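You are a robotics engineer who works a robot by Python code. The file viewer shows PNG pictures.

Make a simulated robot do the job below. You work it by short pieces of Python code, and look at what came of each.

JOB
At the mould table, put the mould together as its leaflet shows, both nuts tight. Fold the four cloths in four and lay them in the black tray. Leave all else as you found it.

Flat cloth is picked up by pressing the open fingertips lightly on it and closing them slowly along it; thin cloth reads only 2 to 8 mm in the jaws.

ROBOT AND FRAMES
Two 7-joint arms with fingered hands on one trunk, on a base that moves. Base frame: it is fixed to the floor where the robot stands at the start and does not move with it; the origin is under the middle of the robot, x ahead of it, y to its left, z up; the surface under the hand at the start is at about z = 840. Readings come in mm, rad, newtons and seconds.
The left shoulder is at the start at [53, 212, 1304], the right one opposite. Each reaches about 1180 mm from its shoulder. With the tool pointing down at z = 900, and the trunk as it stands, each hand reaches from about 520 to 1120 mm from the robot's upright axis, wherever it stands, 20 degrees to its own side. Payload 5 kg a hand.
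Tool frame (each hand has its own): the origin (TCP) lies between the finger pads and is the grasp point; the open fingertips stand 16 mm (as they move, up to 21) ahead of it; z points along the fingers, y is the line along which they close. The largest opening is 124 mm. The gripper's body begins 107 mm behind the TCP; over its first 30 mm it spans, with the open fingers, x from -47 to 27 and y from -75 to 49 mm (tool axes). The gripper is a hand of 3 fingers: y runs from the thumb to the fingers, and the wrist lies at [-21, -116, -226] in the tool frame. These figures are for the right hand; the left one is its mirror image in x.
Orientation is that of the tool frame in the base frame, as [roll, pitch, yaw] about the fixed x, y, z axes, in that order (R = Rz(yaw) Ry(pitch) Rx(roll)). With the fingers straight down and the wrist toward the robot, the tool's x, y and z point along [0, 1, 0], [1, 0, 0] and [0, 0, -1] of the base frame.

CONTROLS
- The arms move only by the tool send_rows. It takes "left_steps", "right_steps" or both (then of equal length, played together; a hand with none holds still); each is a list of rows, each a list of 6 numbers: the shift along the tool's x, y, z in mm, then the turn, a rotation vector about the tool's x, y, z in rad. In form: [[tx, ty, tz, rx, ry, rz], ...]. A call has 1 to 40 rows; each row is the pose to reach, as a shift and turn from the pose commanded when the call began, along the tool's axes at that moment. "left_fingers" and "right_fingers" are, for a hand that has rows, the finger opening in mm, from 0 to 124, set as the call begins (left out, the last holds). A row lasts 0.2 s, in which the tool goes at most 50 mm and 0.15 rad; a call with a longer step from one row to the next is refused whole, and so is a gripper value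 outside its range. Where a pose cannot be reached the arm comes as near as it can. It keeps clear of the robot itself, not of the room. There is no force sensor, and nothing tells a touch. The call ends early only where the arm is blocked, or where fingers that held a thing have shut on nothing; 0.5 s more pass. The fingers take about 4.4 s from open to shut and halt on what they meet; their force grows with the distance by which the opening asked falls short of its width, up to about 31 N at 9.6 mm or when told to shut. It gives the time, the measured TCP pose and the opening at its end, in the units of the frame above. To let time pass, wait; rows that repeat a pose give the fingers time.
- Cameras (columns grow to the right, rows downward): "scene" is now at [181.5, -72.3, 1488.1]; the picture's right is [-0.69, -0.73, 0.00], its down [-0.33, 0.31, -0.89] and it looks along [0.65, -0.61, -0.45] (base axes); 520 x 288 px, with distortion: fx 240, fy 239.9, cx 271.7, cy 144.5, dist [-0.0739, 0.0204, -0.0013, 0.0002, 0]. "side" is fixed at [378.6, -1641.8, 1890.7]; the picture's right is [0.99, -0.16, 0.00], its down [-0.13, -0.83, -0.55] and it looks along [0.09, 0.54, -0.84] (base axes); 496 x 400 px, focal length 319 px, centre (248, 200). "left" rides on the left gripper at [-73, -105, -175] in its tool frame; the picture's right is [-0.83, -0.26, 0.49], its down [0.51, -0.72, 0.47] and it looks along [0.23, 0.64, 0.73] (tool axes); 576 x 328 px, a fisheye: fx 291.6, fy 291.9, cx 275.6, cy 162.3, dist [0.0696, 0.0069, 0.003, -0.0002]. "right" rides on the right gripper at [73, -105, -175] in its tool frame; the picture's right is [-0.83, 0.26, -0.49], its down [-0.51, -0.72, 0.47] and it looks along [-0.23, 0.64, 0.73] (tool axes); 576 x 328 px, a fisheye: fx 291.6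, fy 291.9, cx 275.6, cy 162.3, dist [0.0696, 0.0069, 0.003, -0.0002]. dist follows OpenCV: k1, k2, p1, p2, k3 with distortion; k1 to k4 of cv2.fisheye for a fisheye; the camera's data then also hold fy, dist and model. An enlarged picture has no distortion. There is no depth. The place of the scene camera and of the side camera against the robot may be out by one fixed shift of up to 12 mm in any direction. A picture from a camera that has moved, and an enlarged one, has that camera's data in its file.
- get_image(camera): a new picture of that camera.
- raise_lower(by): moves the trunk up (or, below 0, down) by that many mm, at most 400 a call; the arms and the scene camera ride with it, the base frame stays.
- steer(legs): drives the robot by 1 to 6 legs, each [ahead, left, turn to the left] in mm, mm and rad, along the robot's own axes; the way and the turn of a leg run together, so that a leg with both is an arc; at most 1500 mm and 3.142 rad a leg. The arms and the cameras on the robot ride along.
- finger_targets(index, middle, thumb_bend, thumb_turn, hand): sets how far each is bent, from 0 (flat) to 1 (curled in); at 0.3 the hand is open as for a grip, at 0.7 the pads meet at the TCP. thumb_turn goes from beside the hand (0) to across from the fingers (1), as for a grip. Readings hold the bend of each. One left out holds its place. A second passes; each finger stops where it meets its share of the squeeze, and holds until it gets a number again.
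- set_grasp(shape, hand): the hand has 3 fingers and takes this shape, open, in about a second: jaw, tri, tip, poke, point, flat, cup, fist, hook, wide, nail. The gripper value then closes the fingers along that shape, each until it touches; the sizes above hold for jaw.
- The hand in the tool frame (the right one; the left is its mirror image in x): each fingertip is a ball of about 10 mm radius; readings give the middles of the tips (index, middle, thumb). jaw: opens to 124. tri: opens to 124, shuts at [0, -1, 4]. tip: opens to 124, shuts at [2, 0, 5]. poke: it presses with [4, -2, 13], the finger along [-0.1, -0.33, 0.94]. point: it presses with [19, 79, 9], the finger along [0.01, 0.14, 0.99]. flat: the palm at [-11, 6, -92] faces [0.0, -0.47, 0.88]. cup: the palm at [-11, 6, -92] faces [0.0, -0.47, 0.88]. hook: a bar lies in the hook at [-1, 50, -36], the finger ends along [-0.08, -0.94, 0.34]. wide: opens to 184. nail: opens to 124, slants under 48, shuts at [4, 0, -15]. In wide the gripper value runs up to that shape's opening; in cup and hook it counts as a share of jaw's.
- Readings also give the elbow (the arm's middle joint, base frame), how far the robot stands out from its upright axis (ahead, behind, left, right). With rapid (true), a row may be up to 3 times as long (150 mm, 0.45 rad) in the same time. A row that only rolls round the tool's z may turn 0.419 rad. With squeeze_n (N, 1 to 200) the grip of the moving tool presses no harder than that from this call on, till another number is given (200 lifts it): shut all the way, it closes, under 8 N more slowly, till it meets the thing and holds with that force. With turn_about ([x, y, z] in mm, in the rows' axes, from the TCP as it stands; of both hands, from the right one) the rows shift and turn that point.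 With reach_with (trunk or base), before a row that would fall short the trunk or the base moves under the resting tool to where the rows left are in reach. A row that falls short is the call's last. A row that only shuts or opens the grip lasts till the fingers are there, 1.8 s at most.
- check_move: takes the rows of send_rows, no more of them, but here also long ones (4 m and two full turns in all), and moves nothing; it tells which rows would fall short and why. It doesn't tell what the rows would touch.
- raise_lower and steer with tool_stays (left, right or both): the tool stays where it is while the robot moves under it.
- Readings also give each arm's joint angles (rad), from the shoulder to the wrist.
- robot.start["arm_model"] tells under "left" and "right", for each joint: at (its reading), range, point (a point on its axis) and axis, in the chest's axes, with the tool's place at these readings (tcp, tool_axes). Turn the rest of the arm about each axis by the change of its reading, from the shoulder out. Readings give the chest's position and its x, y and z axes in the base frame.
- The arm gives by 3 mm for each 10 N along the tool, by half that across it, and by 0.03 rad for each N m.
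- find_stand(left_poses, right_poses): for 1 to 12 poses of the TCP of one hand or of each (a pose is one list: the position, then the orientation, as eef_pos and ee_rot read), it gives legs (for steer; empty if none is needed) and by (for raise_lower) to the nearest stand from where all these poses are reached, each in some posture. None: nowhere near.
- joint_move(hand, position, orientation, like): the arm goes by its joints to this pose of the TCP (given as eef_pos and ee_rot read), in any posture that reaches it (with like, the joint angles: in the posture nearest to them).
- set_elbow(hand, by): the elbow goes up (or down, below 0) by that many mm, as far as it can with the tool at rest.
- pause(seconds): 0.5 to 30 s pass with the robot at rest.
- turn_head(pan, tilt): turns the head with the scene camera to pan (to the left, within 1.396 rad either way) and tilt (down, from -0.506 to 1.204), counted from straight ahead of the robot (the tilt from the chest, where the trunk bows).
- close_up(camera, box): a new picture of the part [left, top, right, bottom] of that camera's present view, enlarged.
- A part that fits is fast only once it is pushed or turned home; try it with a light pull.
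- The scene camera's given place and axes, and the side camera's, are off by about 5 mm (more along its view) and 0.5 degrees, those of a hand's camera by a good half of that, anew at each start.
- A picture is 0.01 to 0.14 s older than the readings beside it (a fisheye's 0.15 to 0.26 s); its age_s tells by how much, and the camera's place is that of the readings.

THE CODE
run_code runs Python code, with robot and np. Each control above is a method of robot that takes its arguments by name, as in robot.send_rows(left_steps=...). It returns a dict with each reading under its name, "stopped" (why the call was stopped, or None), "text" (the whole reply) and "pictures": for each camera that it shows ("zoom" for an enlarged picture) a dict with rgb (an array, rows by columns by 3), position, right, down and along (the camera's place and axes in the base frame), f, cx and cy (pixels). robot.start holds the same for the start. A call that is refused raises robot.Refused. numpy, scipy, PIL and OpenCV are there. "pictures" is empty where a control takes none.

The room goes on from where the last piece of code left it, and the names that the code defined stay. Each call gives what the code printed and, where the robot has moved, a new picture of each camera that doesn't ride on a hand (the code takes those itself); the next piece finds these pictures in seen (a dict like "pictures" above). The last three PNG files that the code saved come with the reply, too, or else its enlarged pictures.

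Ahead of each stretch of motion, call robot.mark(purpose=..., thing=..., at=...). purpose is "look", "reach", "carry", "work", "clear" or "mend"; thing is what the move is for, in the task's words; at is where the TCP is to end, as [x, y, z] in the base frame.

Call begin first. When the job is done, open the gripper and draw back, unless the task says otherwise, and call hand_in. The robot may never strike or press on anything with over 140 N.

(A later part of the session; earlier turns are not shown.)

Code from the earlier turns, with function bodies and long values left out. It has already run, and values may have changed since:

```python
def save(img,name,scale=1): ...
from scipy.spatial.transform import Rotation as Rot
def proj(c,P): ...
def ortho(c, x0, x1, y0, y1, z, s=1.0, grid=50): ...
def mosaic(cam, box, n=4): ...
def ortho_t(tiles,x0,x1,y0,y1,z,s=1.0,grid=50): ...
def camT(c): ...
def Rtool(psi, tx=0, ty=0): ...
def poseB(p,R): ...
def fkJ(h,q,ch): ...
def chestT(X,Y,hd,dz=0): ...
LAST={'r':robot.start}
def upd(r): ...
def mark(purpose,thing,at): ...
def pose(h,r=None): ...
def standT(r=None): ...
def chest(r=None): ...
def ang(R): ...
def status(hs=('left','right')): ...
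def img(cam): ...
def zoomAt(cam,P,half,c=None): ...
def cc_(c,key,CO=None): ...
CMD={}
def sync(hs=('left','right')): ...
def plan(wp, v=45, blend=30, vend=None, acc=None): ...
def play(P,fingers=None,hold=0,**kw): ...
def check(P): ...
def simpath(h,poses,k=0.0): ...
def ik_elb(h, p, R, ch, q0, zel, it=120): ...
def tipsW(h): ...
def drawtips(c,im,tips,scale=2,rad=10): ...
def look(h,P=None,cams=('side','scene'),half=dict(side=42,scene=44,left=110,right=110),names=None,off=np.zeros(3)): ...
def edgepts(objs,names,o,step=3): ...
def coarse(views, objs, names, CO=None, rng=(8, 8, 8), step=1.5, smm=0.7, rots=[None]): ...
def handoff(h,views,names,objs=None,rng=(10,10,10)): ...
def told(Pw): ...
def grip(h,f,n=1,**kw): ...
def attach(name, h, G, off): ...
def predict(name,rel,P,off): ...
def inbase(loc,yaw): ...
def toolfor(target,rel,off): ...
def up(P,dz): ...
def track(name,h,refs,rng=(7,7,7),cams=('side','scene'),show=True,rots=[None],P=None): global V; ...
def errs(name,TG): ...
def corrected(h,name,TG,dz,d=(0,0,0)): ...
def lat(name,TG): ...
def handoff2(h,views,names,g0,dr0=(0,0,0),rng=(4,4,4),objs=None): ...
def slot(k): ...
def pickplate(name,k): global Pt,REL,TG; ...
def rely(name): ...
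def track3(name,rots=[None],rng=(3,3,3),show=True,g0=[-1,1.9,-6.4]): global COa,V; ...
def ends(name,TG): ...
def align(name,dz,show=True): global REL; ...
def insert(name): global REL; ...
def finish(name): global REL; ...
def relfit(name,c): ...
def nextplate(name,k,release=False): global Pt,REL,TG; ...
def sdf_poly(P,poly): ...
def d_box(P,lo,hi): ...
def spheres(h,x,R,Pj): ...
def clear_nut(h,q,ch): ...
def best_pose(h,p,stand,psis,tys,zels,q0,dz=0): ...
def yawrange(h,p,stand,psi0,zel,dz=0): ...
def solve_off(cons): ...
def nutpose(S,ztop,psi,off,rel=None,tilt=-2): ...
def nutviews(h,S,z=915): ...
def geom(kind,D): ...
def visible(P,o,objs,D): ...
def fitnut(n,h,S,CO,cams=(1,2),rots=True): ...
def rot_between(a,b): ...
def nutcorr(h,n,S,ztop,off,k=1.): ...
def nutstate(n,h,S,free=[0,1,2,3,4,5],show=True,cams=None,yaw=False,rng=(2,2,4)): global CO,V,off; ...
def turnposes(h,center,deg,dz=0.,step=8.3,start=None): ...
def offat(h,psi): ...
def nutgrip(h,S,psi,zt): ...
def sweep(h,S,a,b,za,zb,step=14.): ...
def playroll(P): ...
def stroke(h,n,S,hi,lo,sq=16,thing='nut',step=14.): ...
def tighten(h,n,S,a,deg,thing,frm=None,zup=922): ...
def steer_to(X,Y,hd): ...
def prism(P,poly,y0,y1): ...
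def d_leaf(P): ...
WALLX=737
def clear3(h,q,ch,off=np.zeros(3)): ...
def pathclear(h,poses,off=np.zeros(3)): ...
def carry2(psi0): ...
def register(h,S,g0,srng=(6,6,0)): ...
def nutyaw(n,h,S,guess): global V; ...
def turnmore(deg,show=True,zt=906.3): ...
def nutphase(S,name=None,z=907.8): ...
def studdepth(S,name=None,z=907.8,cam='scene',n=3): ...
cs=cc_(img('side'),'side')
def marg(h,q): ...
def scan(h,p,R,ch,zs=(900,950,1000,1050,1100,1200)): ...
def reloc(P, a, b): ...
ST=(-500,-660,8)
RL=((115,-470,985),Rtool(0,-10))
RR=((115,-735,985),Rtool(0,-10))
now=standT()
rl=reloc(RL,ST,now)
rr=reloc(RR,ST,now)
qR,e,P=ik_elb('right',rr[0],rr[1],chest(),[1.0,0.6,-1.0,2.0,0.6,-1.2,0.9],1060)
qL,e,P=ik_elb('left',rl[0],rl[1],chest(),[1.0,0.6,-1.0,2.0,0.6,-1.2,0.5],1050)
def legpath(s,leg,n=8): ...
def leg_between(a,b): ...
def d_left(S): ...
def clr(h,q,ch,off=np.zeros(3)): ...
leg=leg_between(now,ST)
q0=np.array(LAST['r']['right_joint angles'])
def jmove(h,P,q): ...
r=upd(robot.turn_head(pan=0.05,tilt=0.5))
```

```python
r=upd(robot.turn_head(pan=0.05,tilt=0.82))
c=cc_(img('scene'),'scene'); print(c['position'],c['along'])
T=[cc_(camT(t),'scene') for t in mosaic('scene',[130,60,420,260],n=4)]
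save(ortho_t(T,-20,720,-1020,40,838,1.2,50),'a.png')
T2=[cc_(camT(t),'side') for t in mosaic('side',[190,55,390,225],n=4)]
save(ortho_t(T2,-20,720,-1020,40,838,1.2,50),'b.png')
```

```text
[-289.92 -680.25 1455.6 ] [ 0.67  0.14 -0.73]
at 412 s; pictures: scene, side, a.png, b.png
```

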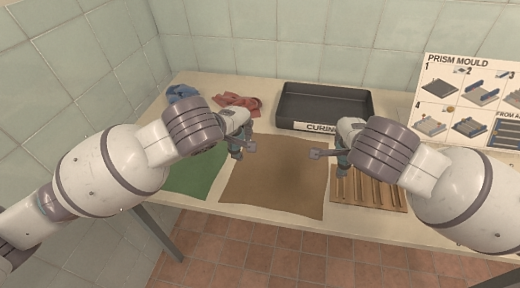

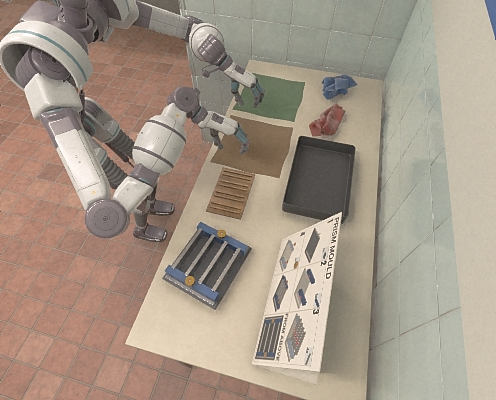

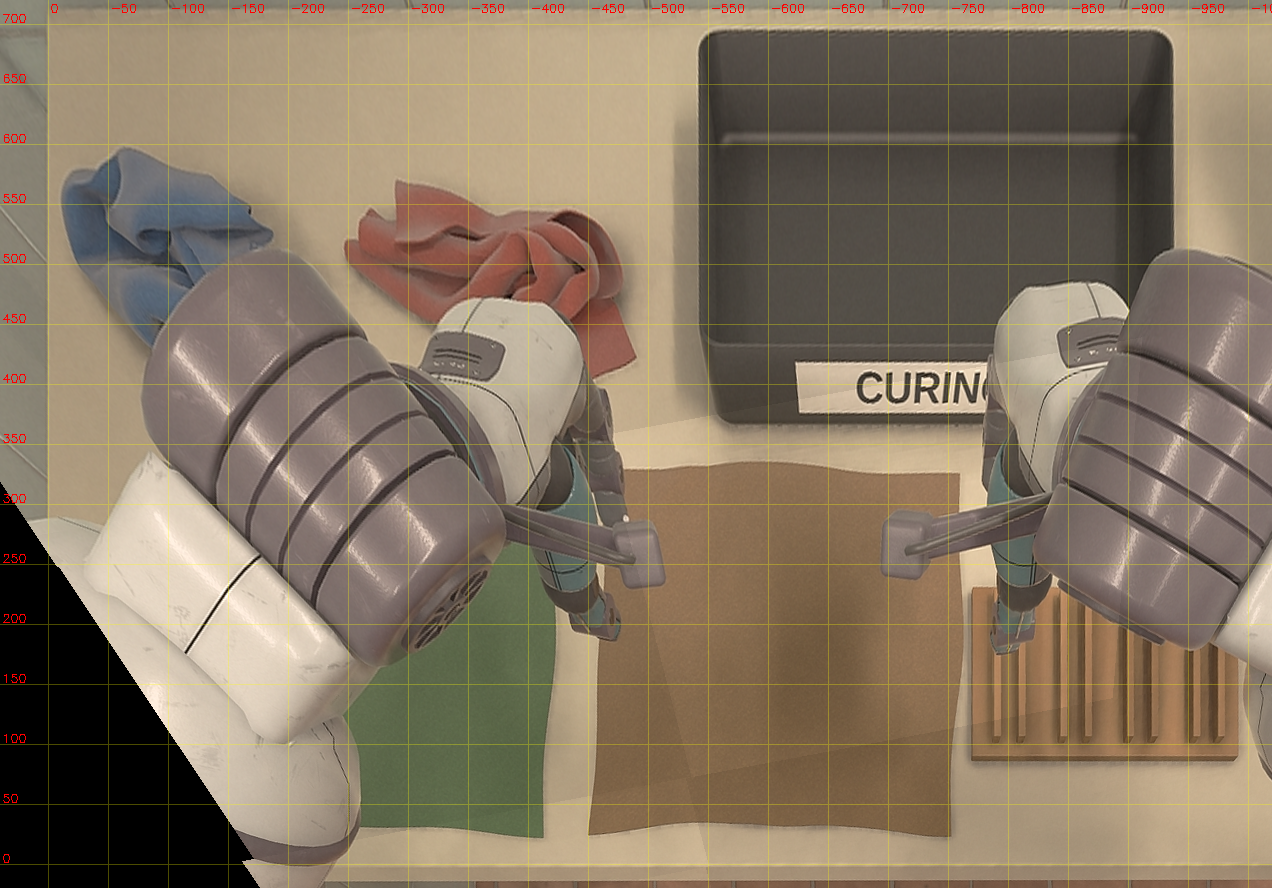

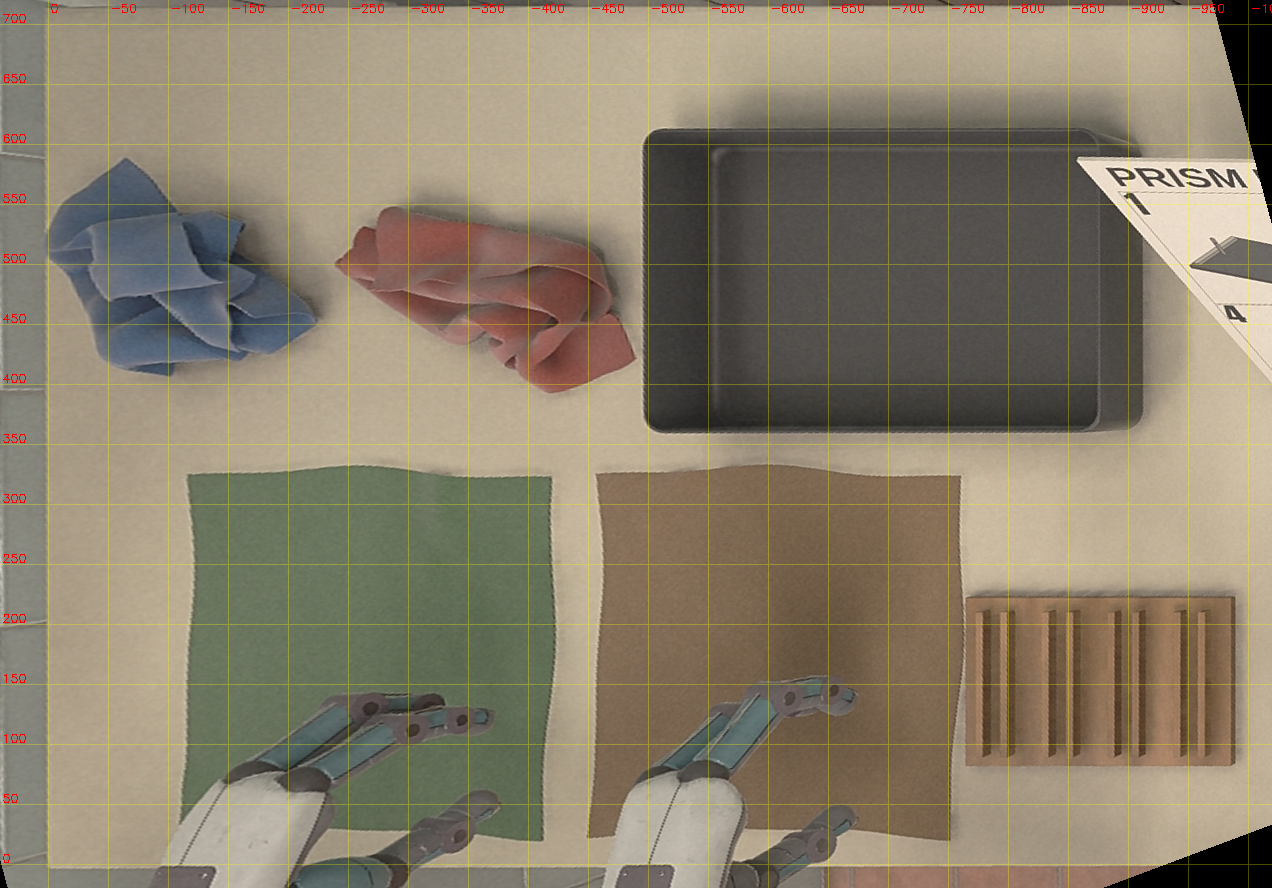

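```python
cl=img('left'); cr=img('right')
save(np.hstack([cl['rgb'],cr['rgb']]),'a.png',1.2)
save(ortho(cl,-20,720,-1020,40,838,1.2,50),'b.png'); save(ortho(cr,-20,720,-1020,40,838,1.2,50),'c.png')
```

```text
at 412 s; pictures: a.png, b.png, c.png
```

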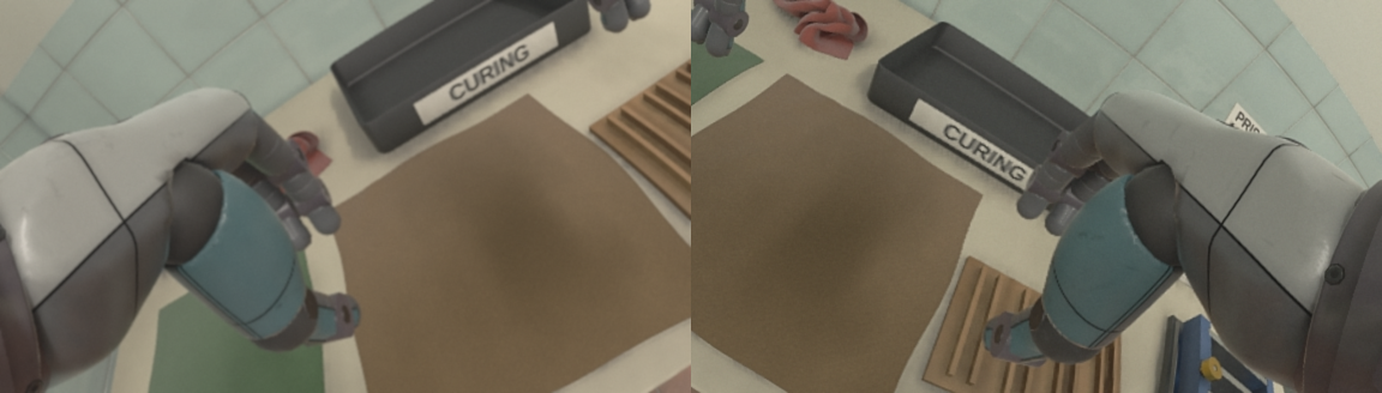

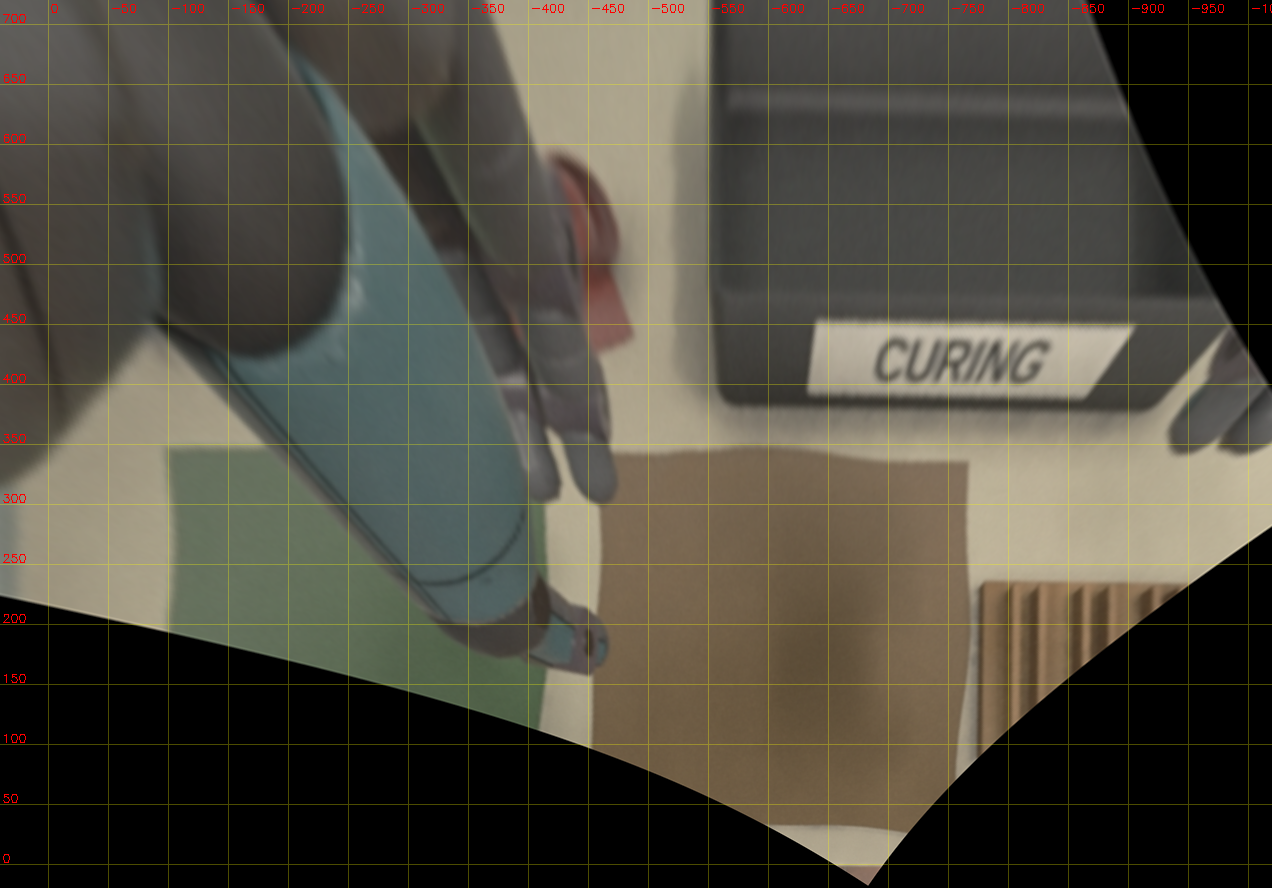

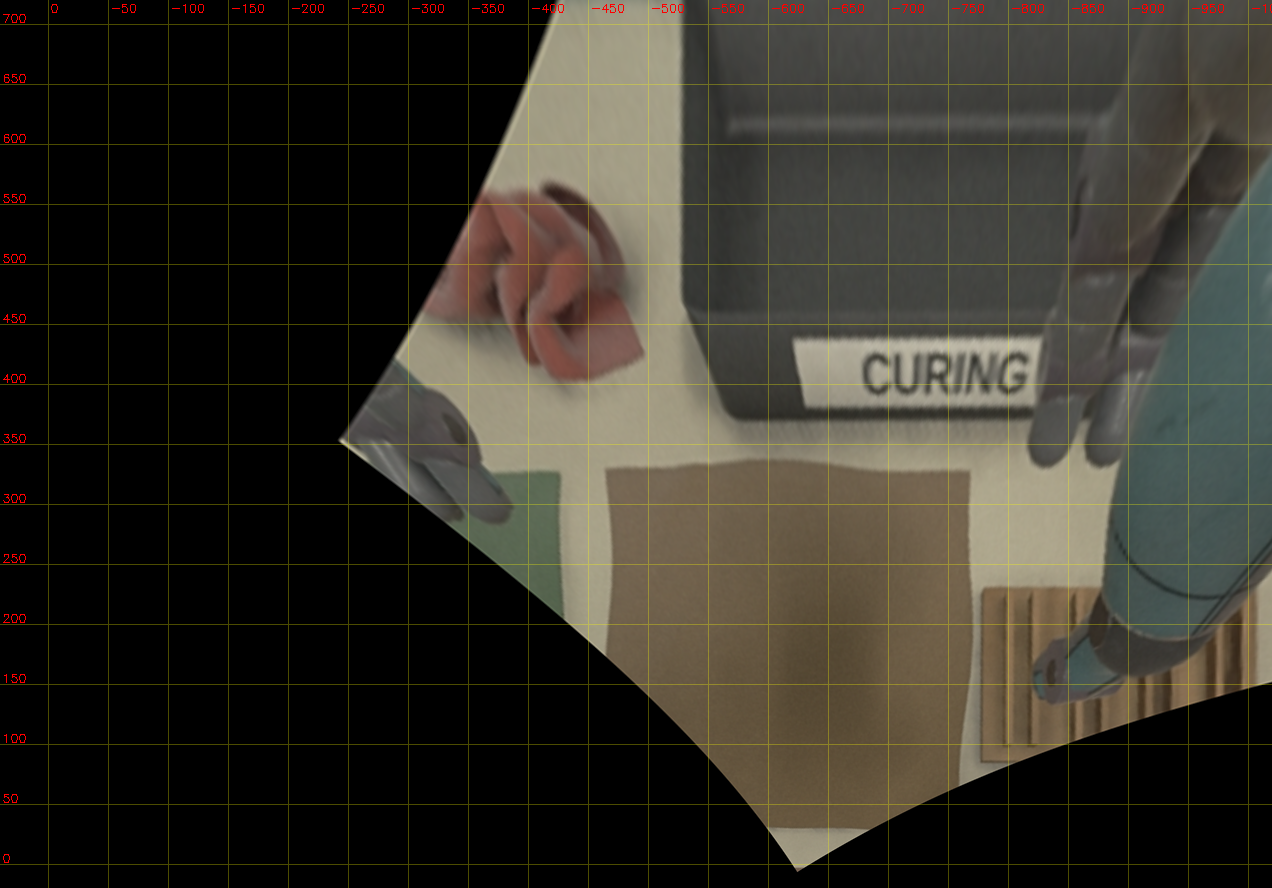

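```python
OFF={'left':np.array([0,2,-9.]),'right':np.array([.5,8,-3.5])}
def W(h,p,psi=0,tx=0,ty=0): return (np.array(p,float)-OFF[h],Rtool(psi,tx,ty))
def world(h): return pose(h)[0]+OFF[h]
def err(h): return (pose(h)[0]-CMD[h][0]).round(1)
def pathok(P,verbose=True):
    ok=True
    for h in P:
        o=simpath(h,P[h]); cl=[clr(h,q,chest(),OFF[h]) for q,e,Pj in o]
        m={k:min(c[k] for c in cl) for k in cl[0]}; e=max(e for q,e,Pj in o); mg=min(marg(h,q).min() for q,e,Pj in o)
        if verbose: print(h,len(o),'rows',m,'err',round(e,1),'marg',round(mg,2),'elb',o[-1][2][3].round(),'q',o[-1][0].round(2))
        ok&= e<2 and m['leaf']>15 and m['back']>10 and m['left']>15
    t=check(P)['text']
    if 'every row' not in t: print(t[:700]); ok=False
    return ok
gl=W('left',(177,-492,858),0,-1.7); gr=W('right',(174,-727,858),0,-1.7)
P=plan({'left':[up(gl,45),gl],'right':[up(gr,45),gr]},v=35,vend=6)
assert pathok(P)
mark('reach','brown cloth',gr[0])
r=play(P,{'left':70,'right':70})
for h in OFF: print(h,world(h),err(h),r[h+'_fingertips'])
for i in range(5):
    r=play({h:[up(CMD[h],-2)] for h in OFF})
    print(i,[(round(CMD[h][0][2]+OFF[h][2],1),err(h),r[h+'_fingertips']) for h in OFF])
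    if max(err(h)[2] for h in OFF)>0.6: break
```

```text
left 7 rows {'leaf': 538, 'back': 488, 'left': 157, 'table': 32} err 0.0 marg 0.26 elb [-252. -161. 1016.] q [ 1.03  0.71 -0.93  2.    0.45 -1.33  0.87]
right 7 rows {'leaf': 315, 'back': 491, 'left': 712, 'table': 32} err 0.0 marg 0.16 elb [ -123. -1156.  1005.] q [ 1.    0.71 -0.96  2.09  0.31 -1.54  1.16]
left [ 177.63 -492.98  858.2 ] [ 0.6 -1.   0.2] [[-7.8, 45.9, 5.0], [16.0, 43.6, 5.1], [0.5, -44.9, 3.1]]
right [ 174.15 -726.52  858.3 ] [0.1 0.5 0.3] [[8.8, 44.0, 5.3], [-16.2, 44.2, 5.1], [-0.7, -46.2, 2.5]]
0 [(np.float64(856.0), array([ 0.9, -0.9,  0.1]), [[-7.8, 45.9, 5.0], [16.0, 43.6, 5.1], [0.5, -44.9, 3.1]]), (np.float64(856.0), array([0. , 0.5, 0.1]), [[8.8, 44.0, 5.3], [-16.2, 44.2, 5.1], [-0.7, -46.2, 2.5]])]
1 [(np.float64(854.0), array([ 1. , -0.9, -0.2]), [[-7.8, 45.9, 5.0], [16.0, 43.6, 5.1], [0.5, -44.9, 3.1]]), (np.float64(854.0), array([ 0.1,  0.7, -0.2]), [[8.8, 44.0, 5.3], [-16.2, 44.2, 5.1], [-0.7, -46.2, 2.5]])]
2 [(np.float64(852.0), array([ 0.3, -0.8, -0.3]), [[-7.8, 45.9, 5.0], [16.0, 43.6, 5.1], [0.5, -44.9, 3.1]]), (np.float64(852.0), array([ 0.2,  0.8, -0.1]), [[8.8, 44.0, 5.3], [-16.2, 44.2, 5.1], [-0.7, -46.2, 2.5]])]
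3 [(np.float64(850.0), array([ 0.3, -0.8, -0.1]), [[-7.8, 45.9, 5.0], [16.0, 43.6, 5.1], [0.5, -44.9, 3.1]]), (np.float64(850.0), array([0.2, 0.7, 1.1]), [[8.8, 44.0, 5.3], [-16.2, 44.2, 5.1], [-0.7, -46.2, 2.5]])]
at 416 s; pictures: scene, side
```

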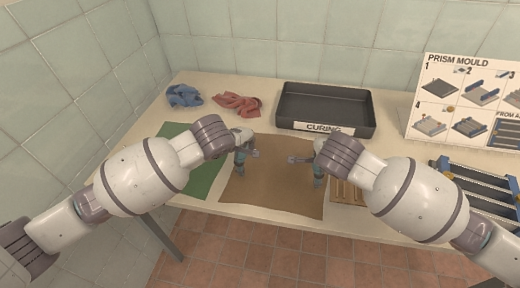

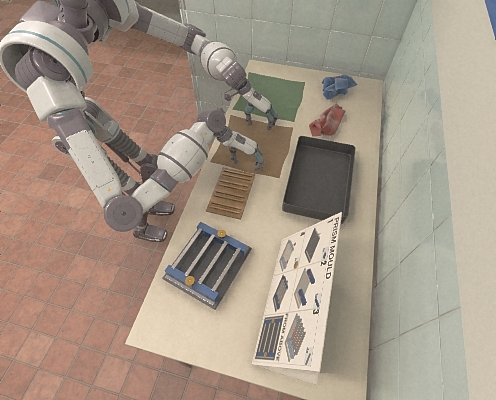

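```python
r=play({'left':[up(CMD['left'],-2)],'right':[up(CMD['right'],-0.5)]})
print([(err(h),r[h+'_fingertips']) for h in OFF])
mark('work','brown cloth',CMD['right'][0])
r=play({h:[CMD[h]]*14 for h in OFF},{'left':0,'right':0},squeeze_n=200)
print(r['time'],r['stopped'],[(err(h),r[h+'_opening'],r[h+'_fingertips']) for h in OFF])
def views(P,hs=45,hd=35,hands=(),hh=90,scale=1.6):
    a=zoomAt('scene',np.array(P,float),hs,cc_(img('scene'),'scene')); b=zoomAt('side',np.array(P,float),hd,cs)
    save(a['rgb'],'a.png',scale); save(b['rgb'],'b.png',scale)
    if hands: save(np.hstack([zoomAt(h,pose(h)[0],hh)['rgb'] for h in hands]),'c.png',1.0 if len(hands)>1 else scale)
    return cc_(a,'scene'),cc_(b,'side')
va,vb=views((175,-610,850),80,55,('left','right'))
```

```text
[(array([ 0.5, -0.9,  1.7]), [[-7.8, 45.9, 5.0], [16.0, 43.6, 5.1], [-0.2, -46.0, 3.3]]), (array([0.1, 0.6, 1.4]), [[8.8, 44.0, 5.3], [-16.2, 44.2, 5.1], [-0.7, -46.2, 2.5]])]
424.4 None [(array([ 0.1, -0.9,  1.1]), 0.0, [[-8.6, 3.3, 5.2], [17.3, -1.8, 3.0], [1.7, -5.0, 3.4]]), (array([-0.5,  0.4,  1.1]), 0.0, [[8.5, 3.7, 5.0], [-14.9, -1.6, 3.1], [-1.5, -5.8, 2.6]])]
at 428 s; pictures: scene, side, a.png, b.png, c.png
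```

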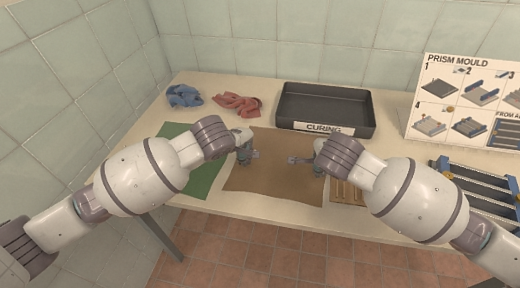

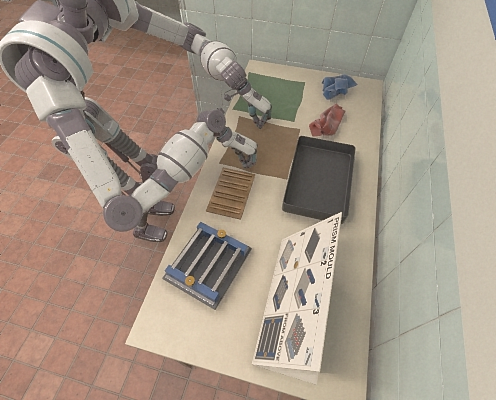

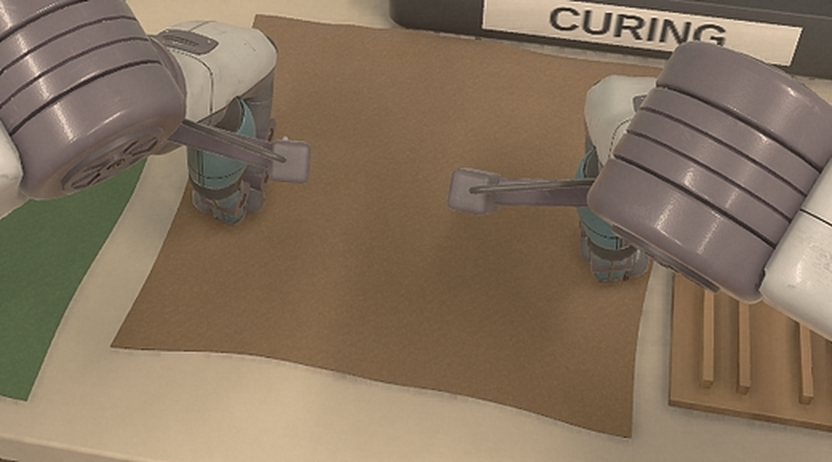

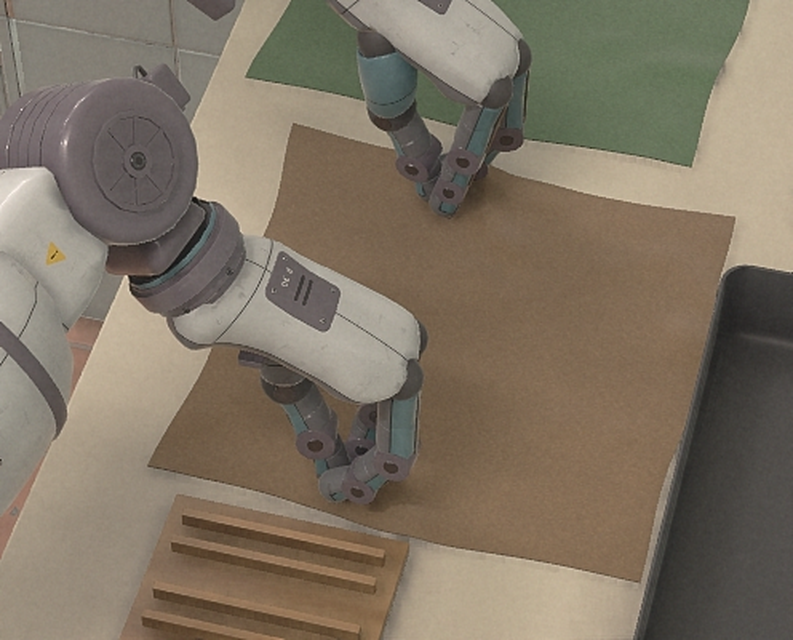

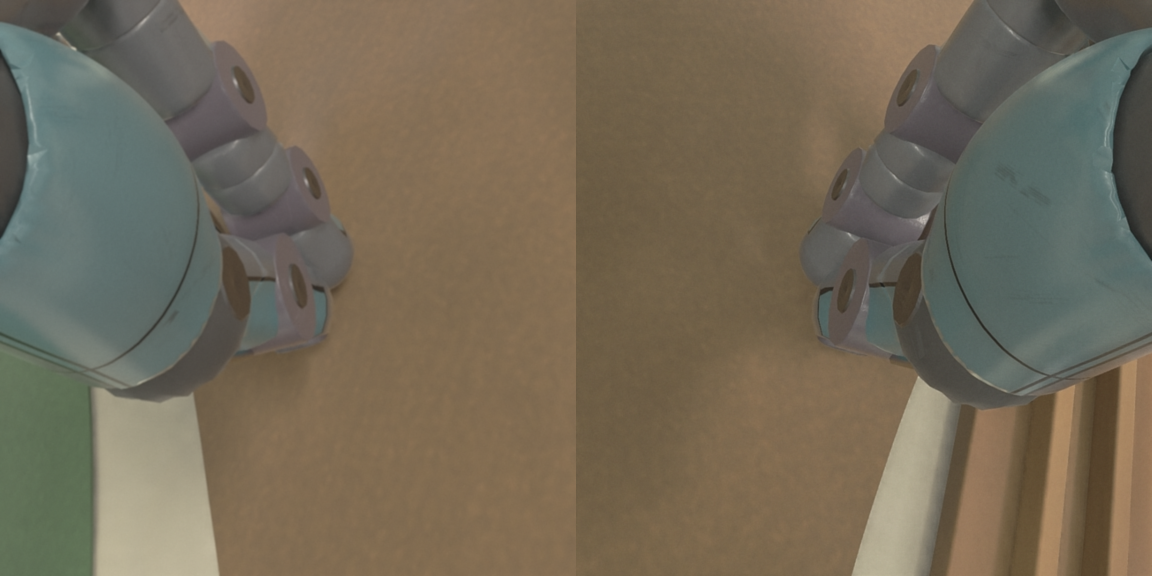

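```python
def tops(x0=-20,x1=420,y0=-820,y1=-400,s=2.0,z=840,n=5,names=('a.png','b.png')):
    out=[]
    for cam,nm in zip(('scene','side'),names):
        if nm is None: continue
        c=cc_(img(cam),cam); uv=proj(c,np.array([[x,y,z] for x in(x0,x1) for y in(y0,y1)],float)); H,Wd=c['rgb'].shape[:2]
        box=[max(0,uv[:,0].min()-3),max(0,uv[:,1].min()-3),min(Wd,uv[:,0].max()+3),min(H,uv[:,1].max()+3)]
        T=[cc_(camT(t),cam) for t in mosaic(cam,box,n=n)]; o=ortho_t(T,x0,x1,y0,y1,z,s,50); save(o,nm); out.append(T)
    return out
_=tops()
save(np.hstack([zoomAt('side',world(h),18,cs)['rgb'] for h in OFF]),'c.png',1.5)
```

```text
at 439 s; pictures: a.png, b.png, c.png
```

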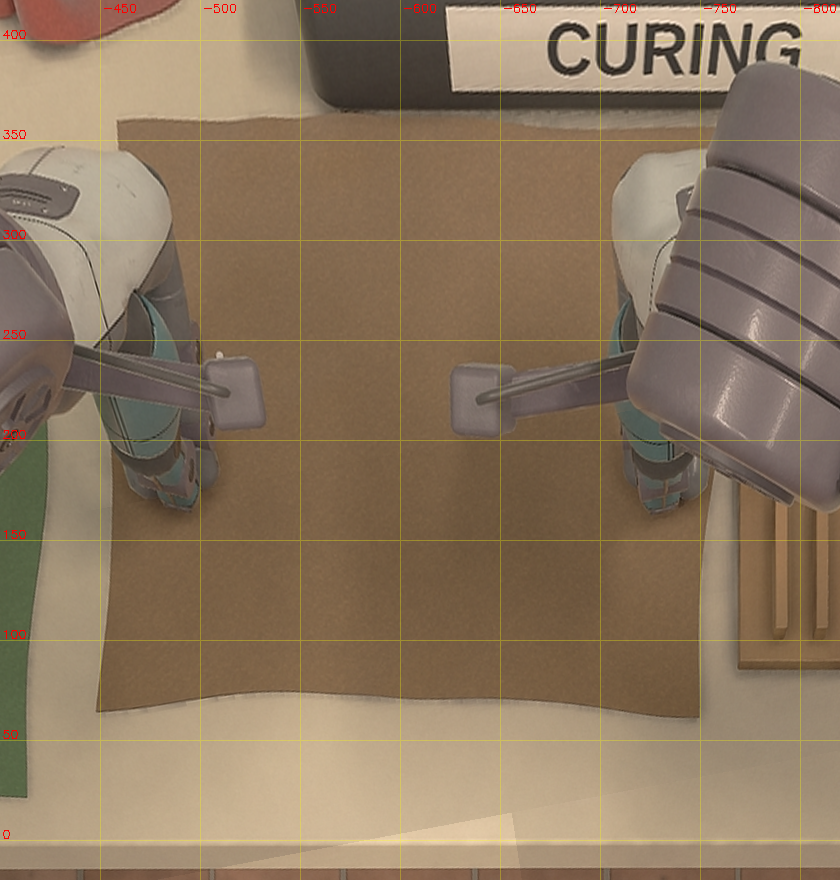

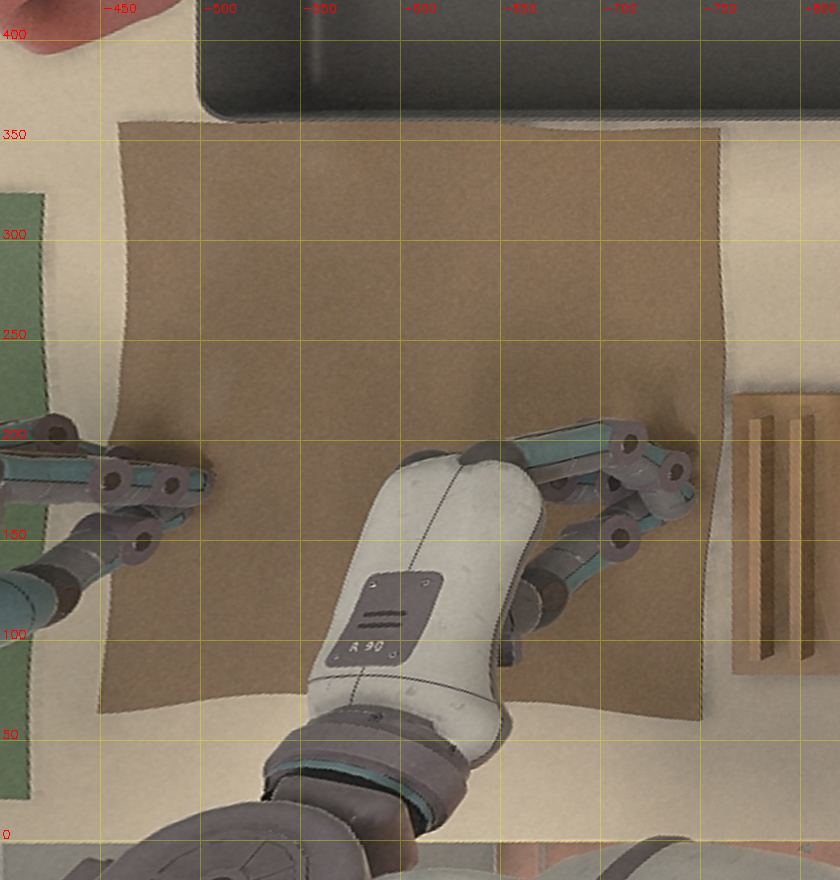

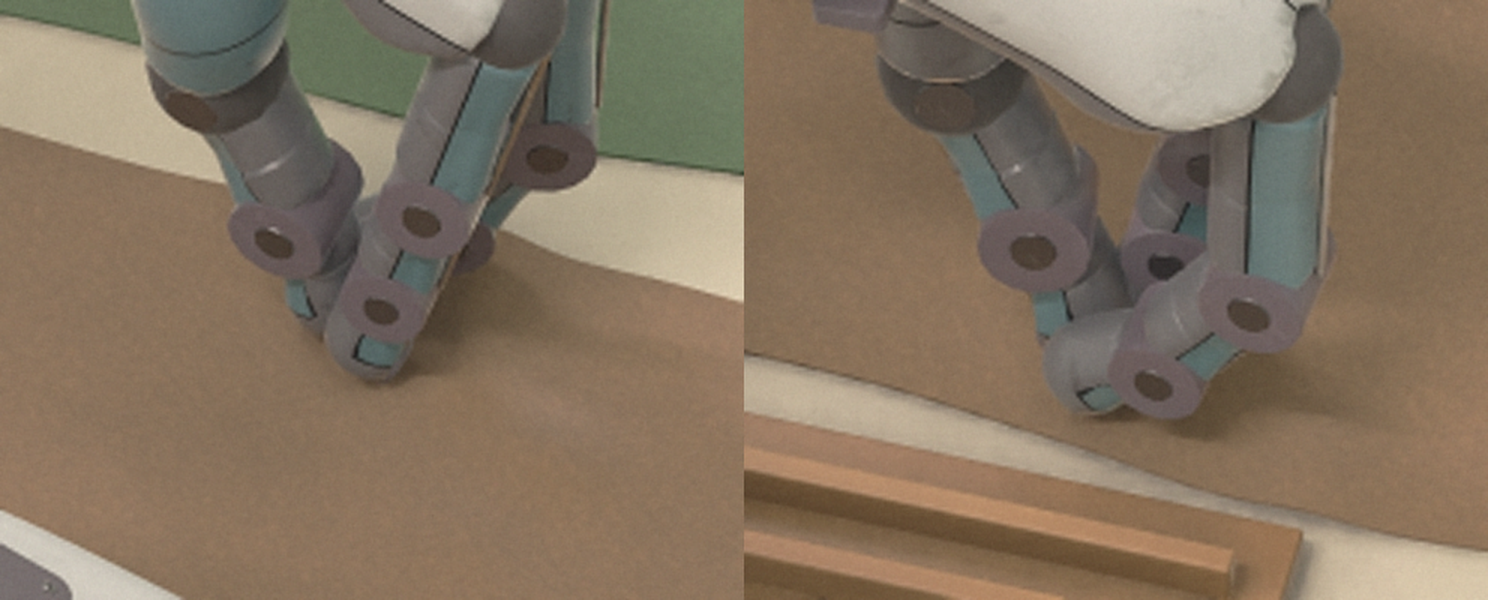

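```python
for h in OFF: print(h,ang(pose(h)[1]),ang(CMD[h][1]),LAST['r'][h+'_bend'])
cl=img('left'); cr=img('right')
save(np.hstack([cl['rgb'],cr['rgb']]),'a.png',1.2)
print(proj(cl,pose('right')[0]),proj(cr,pose('left')[0]))
save(zoomAt('left',pose('right')[0],48,cl)['rgb'],'b.png',1.5); save(zoomAt('right',pose('left')[0],48,cr)['rgb'],'c.png',1.5)
```

```text
left [-0.05 -1.81  0.  ] [-0.  -1.7  0. ] [0.7, 0.72, 0.7, 1.0]
right [ 0.06 -1.7  -0.11] [-0.  -1.7  0. ] [0.7, 0.72, 0.7, 1.0]
[549.61  61.51] [ 9.36 46.63]
at 443 s; pictures: a.png, b.png, c.png
```

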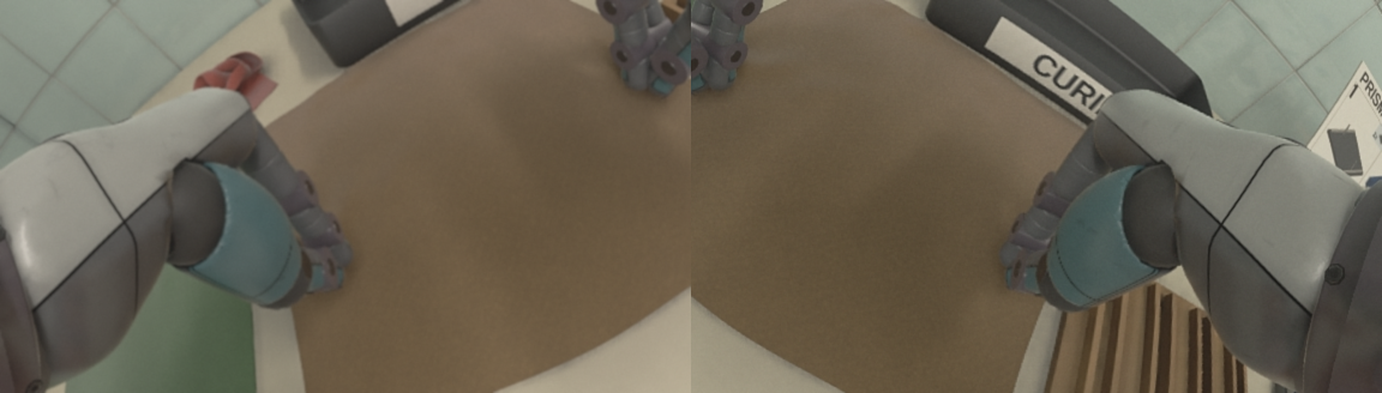

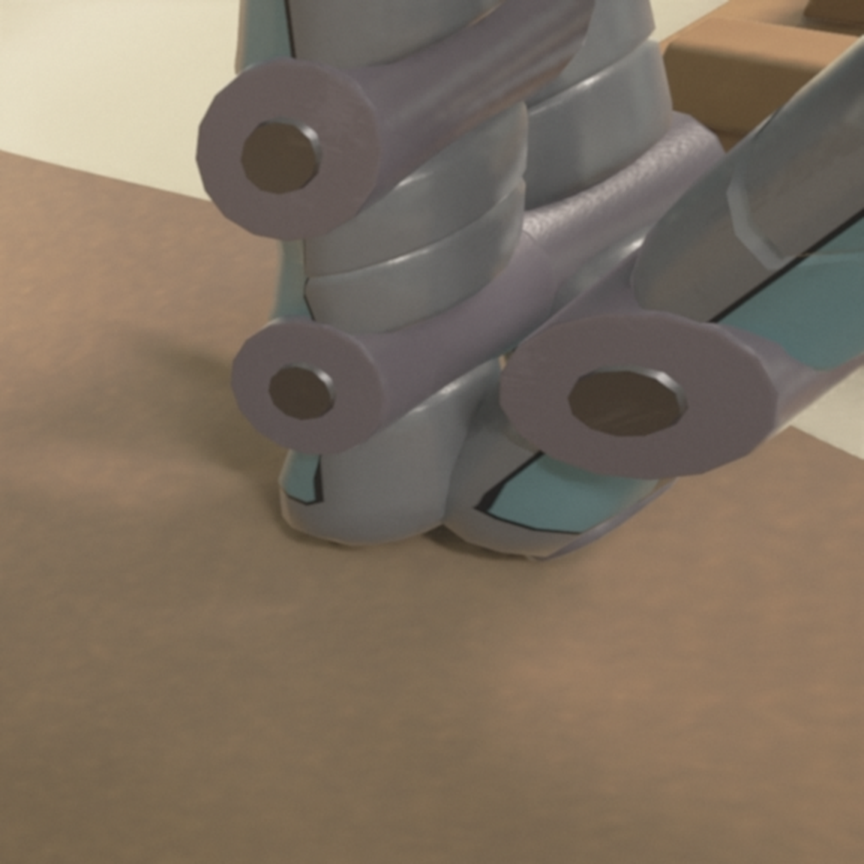

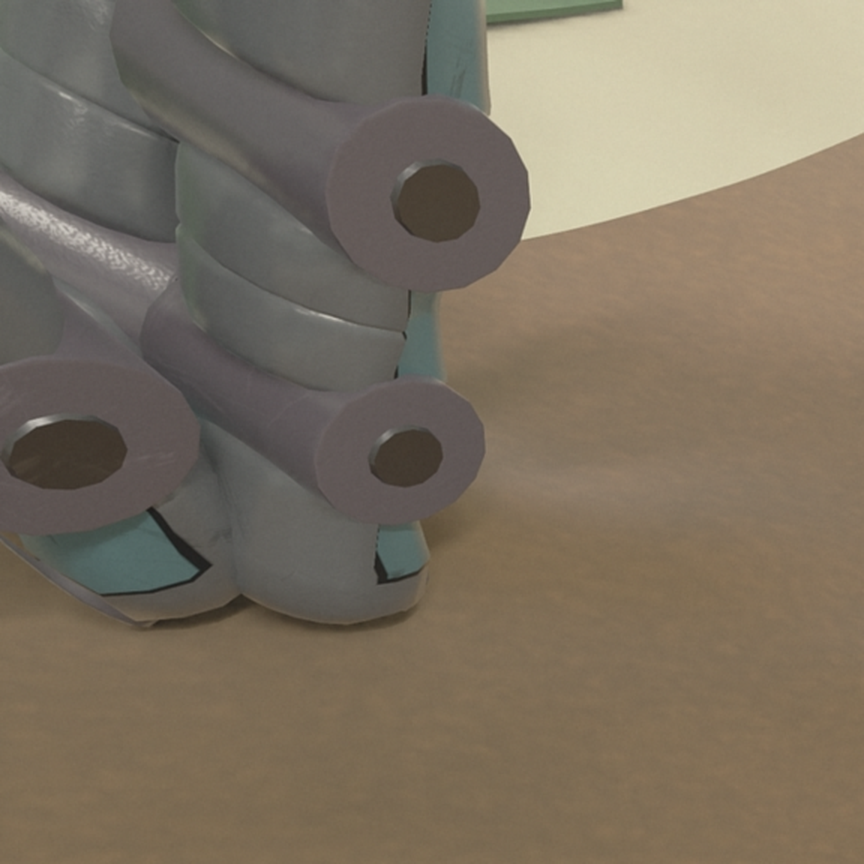

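```python
mark('carry','brown cloth',up(CMD['right'],25)[0])
r=play(plan({h:[up(CMD[h],25)] for h in OFF},v=10))
print(r['time'],r['stopped'],[(err(h),r[h+'_opening'],r[h+'_fingertips']) for h in OFF])
va,vb=views((175,-610,850),80,55)
cl=img('left'); cr=img('right')
save(np.hstack([zoomAt('left',pose('right')[0],70,cl)['rgb'],zoomAt('right',pose('left')[0],70,cr)['rgb']]),'c.png',1)
```

```text
445.1 None [(array([ 0.5, -1. ,  0.6]), 0.0, [[-9.0, 6.0, 5.3], [16.0, 4.1, 4.2], [0.7, -5.1, 2.8]]), (array([0.1, 0.3, 0.1]), 0.0, [[11.2, 4.7, 4.4], [-16.0, 3.9, 4.0], [-1.4, -5.0, 2.2]])]
at 445 s; pictures: scene, side, a.png, b.png, c.png
```

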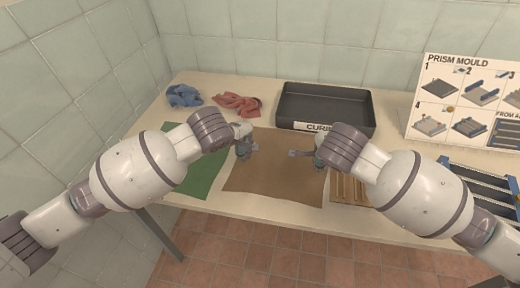

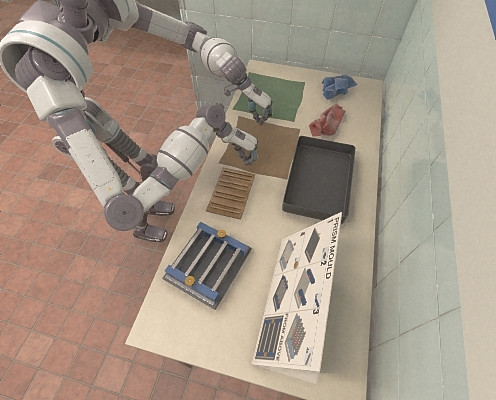

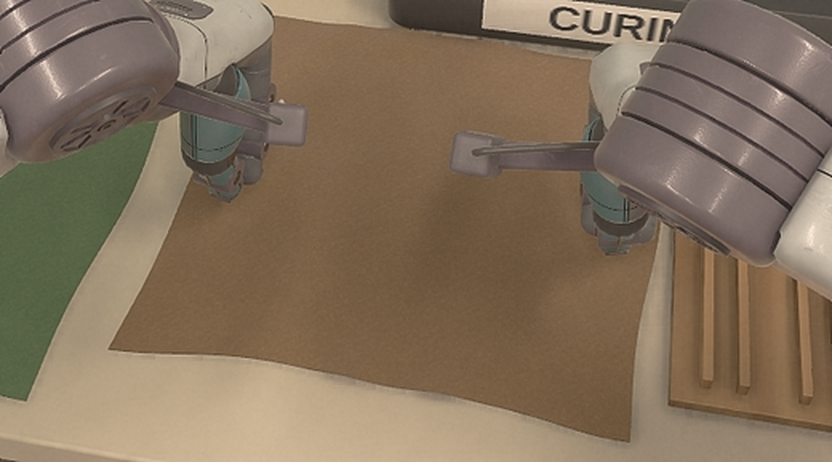

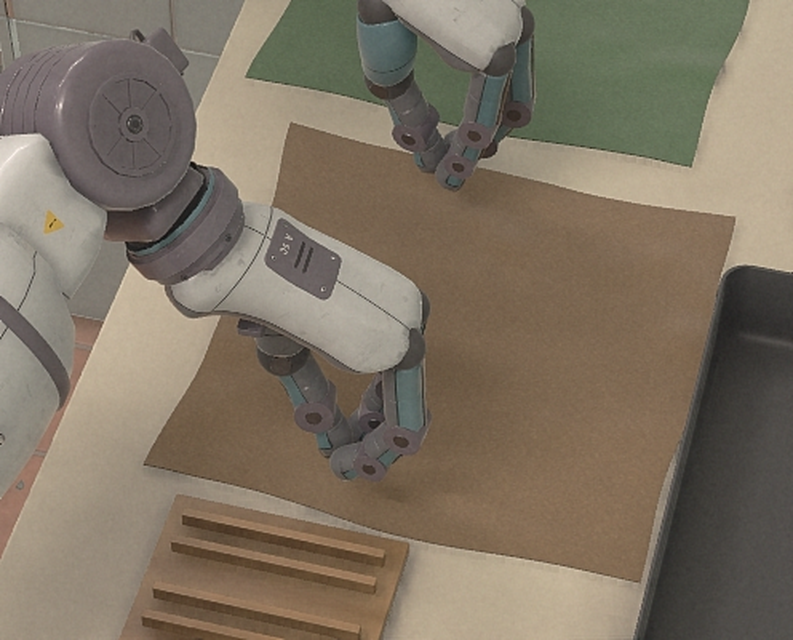

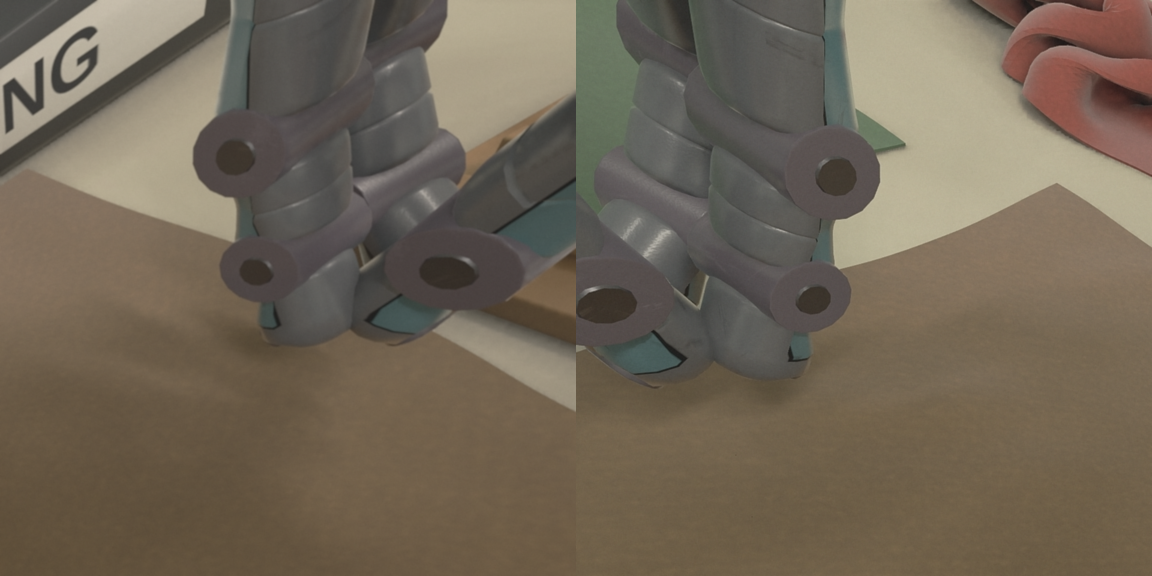

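```python
OFF['left'][2]=-7.7; OFF['right'][2]=-3.5
gl=W('left',(212,-492,852),0,0); gr=W('right',(209,-727,852),0,0)
mark('mend','brown cloth',gr[0])
r=play(plan({'left':[up(gl,20),up(gl,8)],'right':[up(gr,20),up(gr,8)]},v=8),{'left':76,'right':76},hold=0)
def rep(r=None,hs=('left','right')):
    r=r or LAST['r']
    for h in hs: print(h[0],'t',r['time'],'w',world(h).round(1),'err',err(h),'tilt',ang(pose(h)[1]).round(1),'op',r[h+'_opening'],r[h+'_fingertips'])
rep()
if min(r[h+'_opening'] for h in OFF)<70: r=play({h:[CMD[h]] for h in OFF},{'left':76,'right':76}); rep()
r=play(plan({'left':[up(gl,-3.5)],'right':[up(gr,-3.5)]},v=4)); rep()
r=play({h:[CMD[h]] for h in OFF},{'left':48,'right':48}); rep()
va,vb=views((200,-610,850),80,55)
def cross(half=70,name='c.png'):
    cl=img('left'); cr=img('right')
    save(np.hstack([zoomAt('left',pose('right')[0],half,cl)['rgb'],zoomAt('right',pose('left')[0],half,cr)['rgb']]),name,1)
cross()
```

```text
l t 447.6 w [ 212.1 -492.9  859.7] err [ 0.1 -0.9 -0.3] tilt [-0.  -0.1 -0.1] op 75.0 [[-9.1, 48.0, 4.9], [15.7, 48.1, 4.8], [0.1, -48.9, 3.0]]
r t 447.6 w [ 209.2 -726.4  860. ] err [0.2 0.6 0. ] tilt [-0. -0.  0.] op 75.2 [[8.2, 47.9, 4.5], [-16.0, 46.7, 4.4], [0.2, -48.8, 3.5]]
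l t 448.9 w [ 212.1 -492.6  850.3] err [ 0.1 -0.6  1.8] tilt [ 0.1 -0.4  0. ] op 75.2 [[-9.1, 48.0, 4.9], [15.7, 48.1, 4.8], [0.1, -48.9, 3.0]]
r t 448.9 w [ 208.8 -726.6  849.9] err [-0.2  0.4  1.4] tilt [-0.  -0.3  0. ] op 75.2 [[8.2, 47.9, 4.5], [-16.4, 46.7, 3.5], [0.2, -48.8, 3.5]]
l t 450.2 w [ 211.8 -492.9  848.7] err [-0.2 -0.9  0.2] tilt [-0.  -0.1 -0.1] op 29.3 [[-9.0, 15.1, 0.2], [15.9, 22.7, 3.1], [-2.6, -8.3, -1.7]]
r t 450.2 w [ 209.1 -726.5  848.5] err [0.1 0.5 0. ] tilt [-0.  0.  0.] op 28.3 [[7.7, 15.2, 1.3], [-16.4, 21.2, 2.9], [1.7, -9.4, -0.9]]
at 451 s; pictures: scene, side, a.png, b.png, c.png
```

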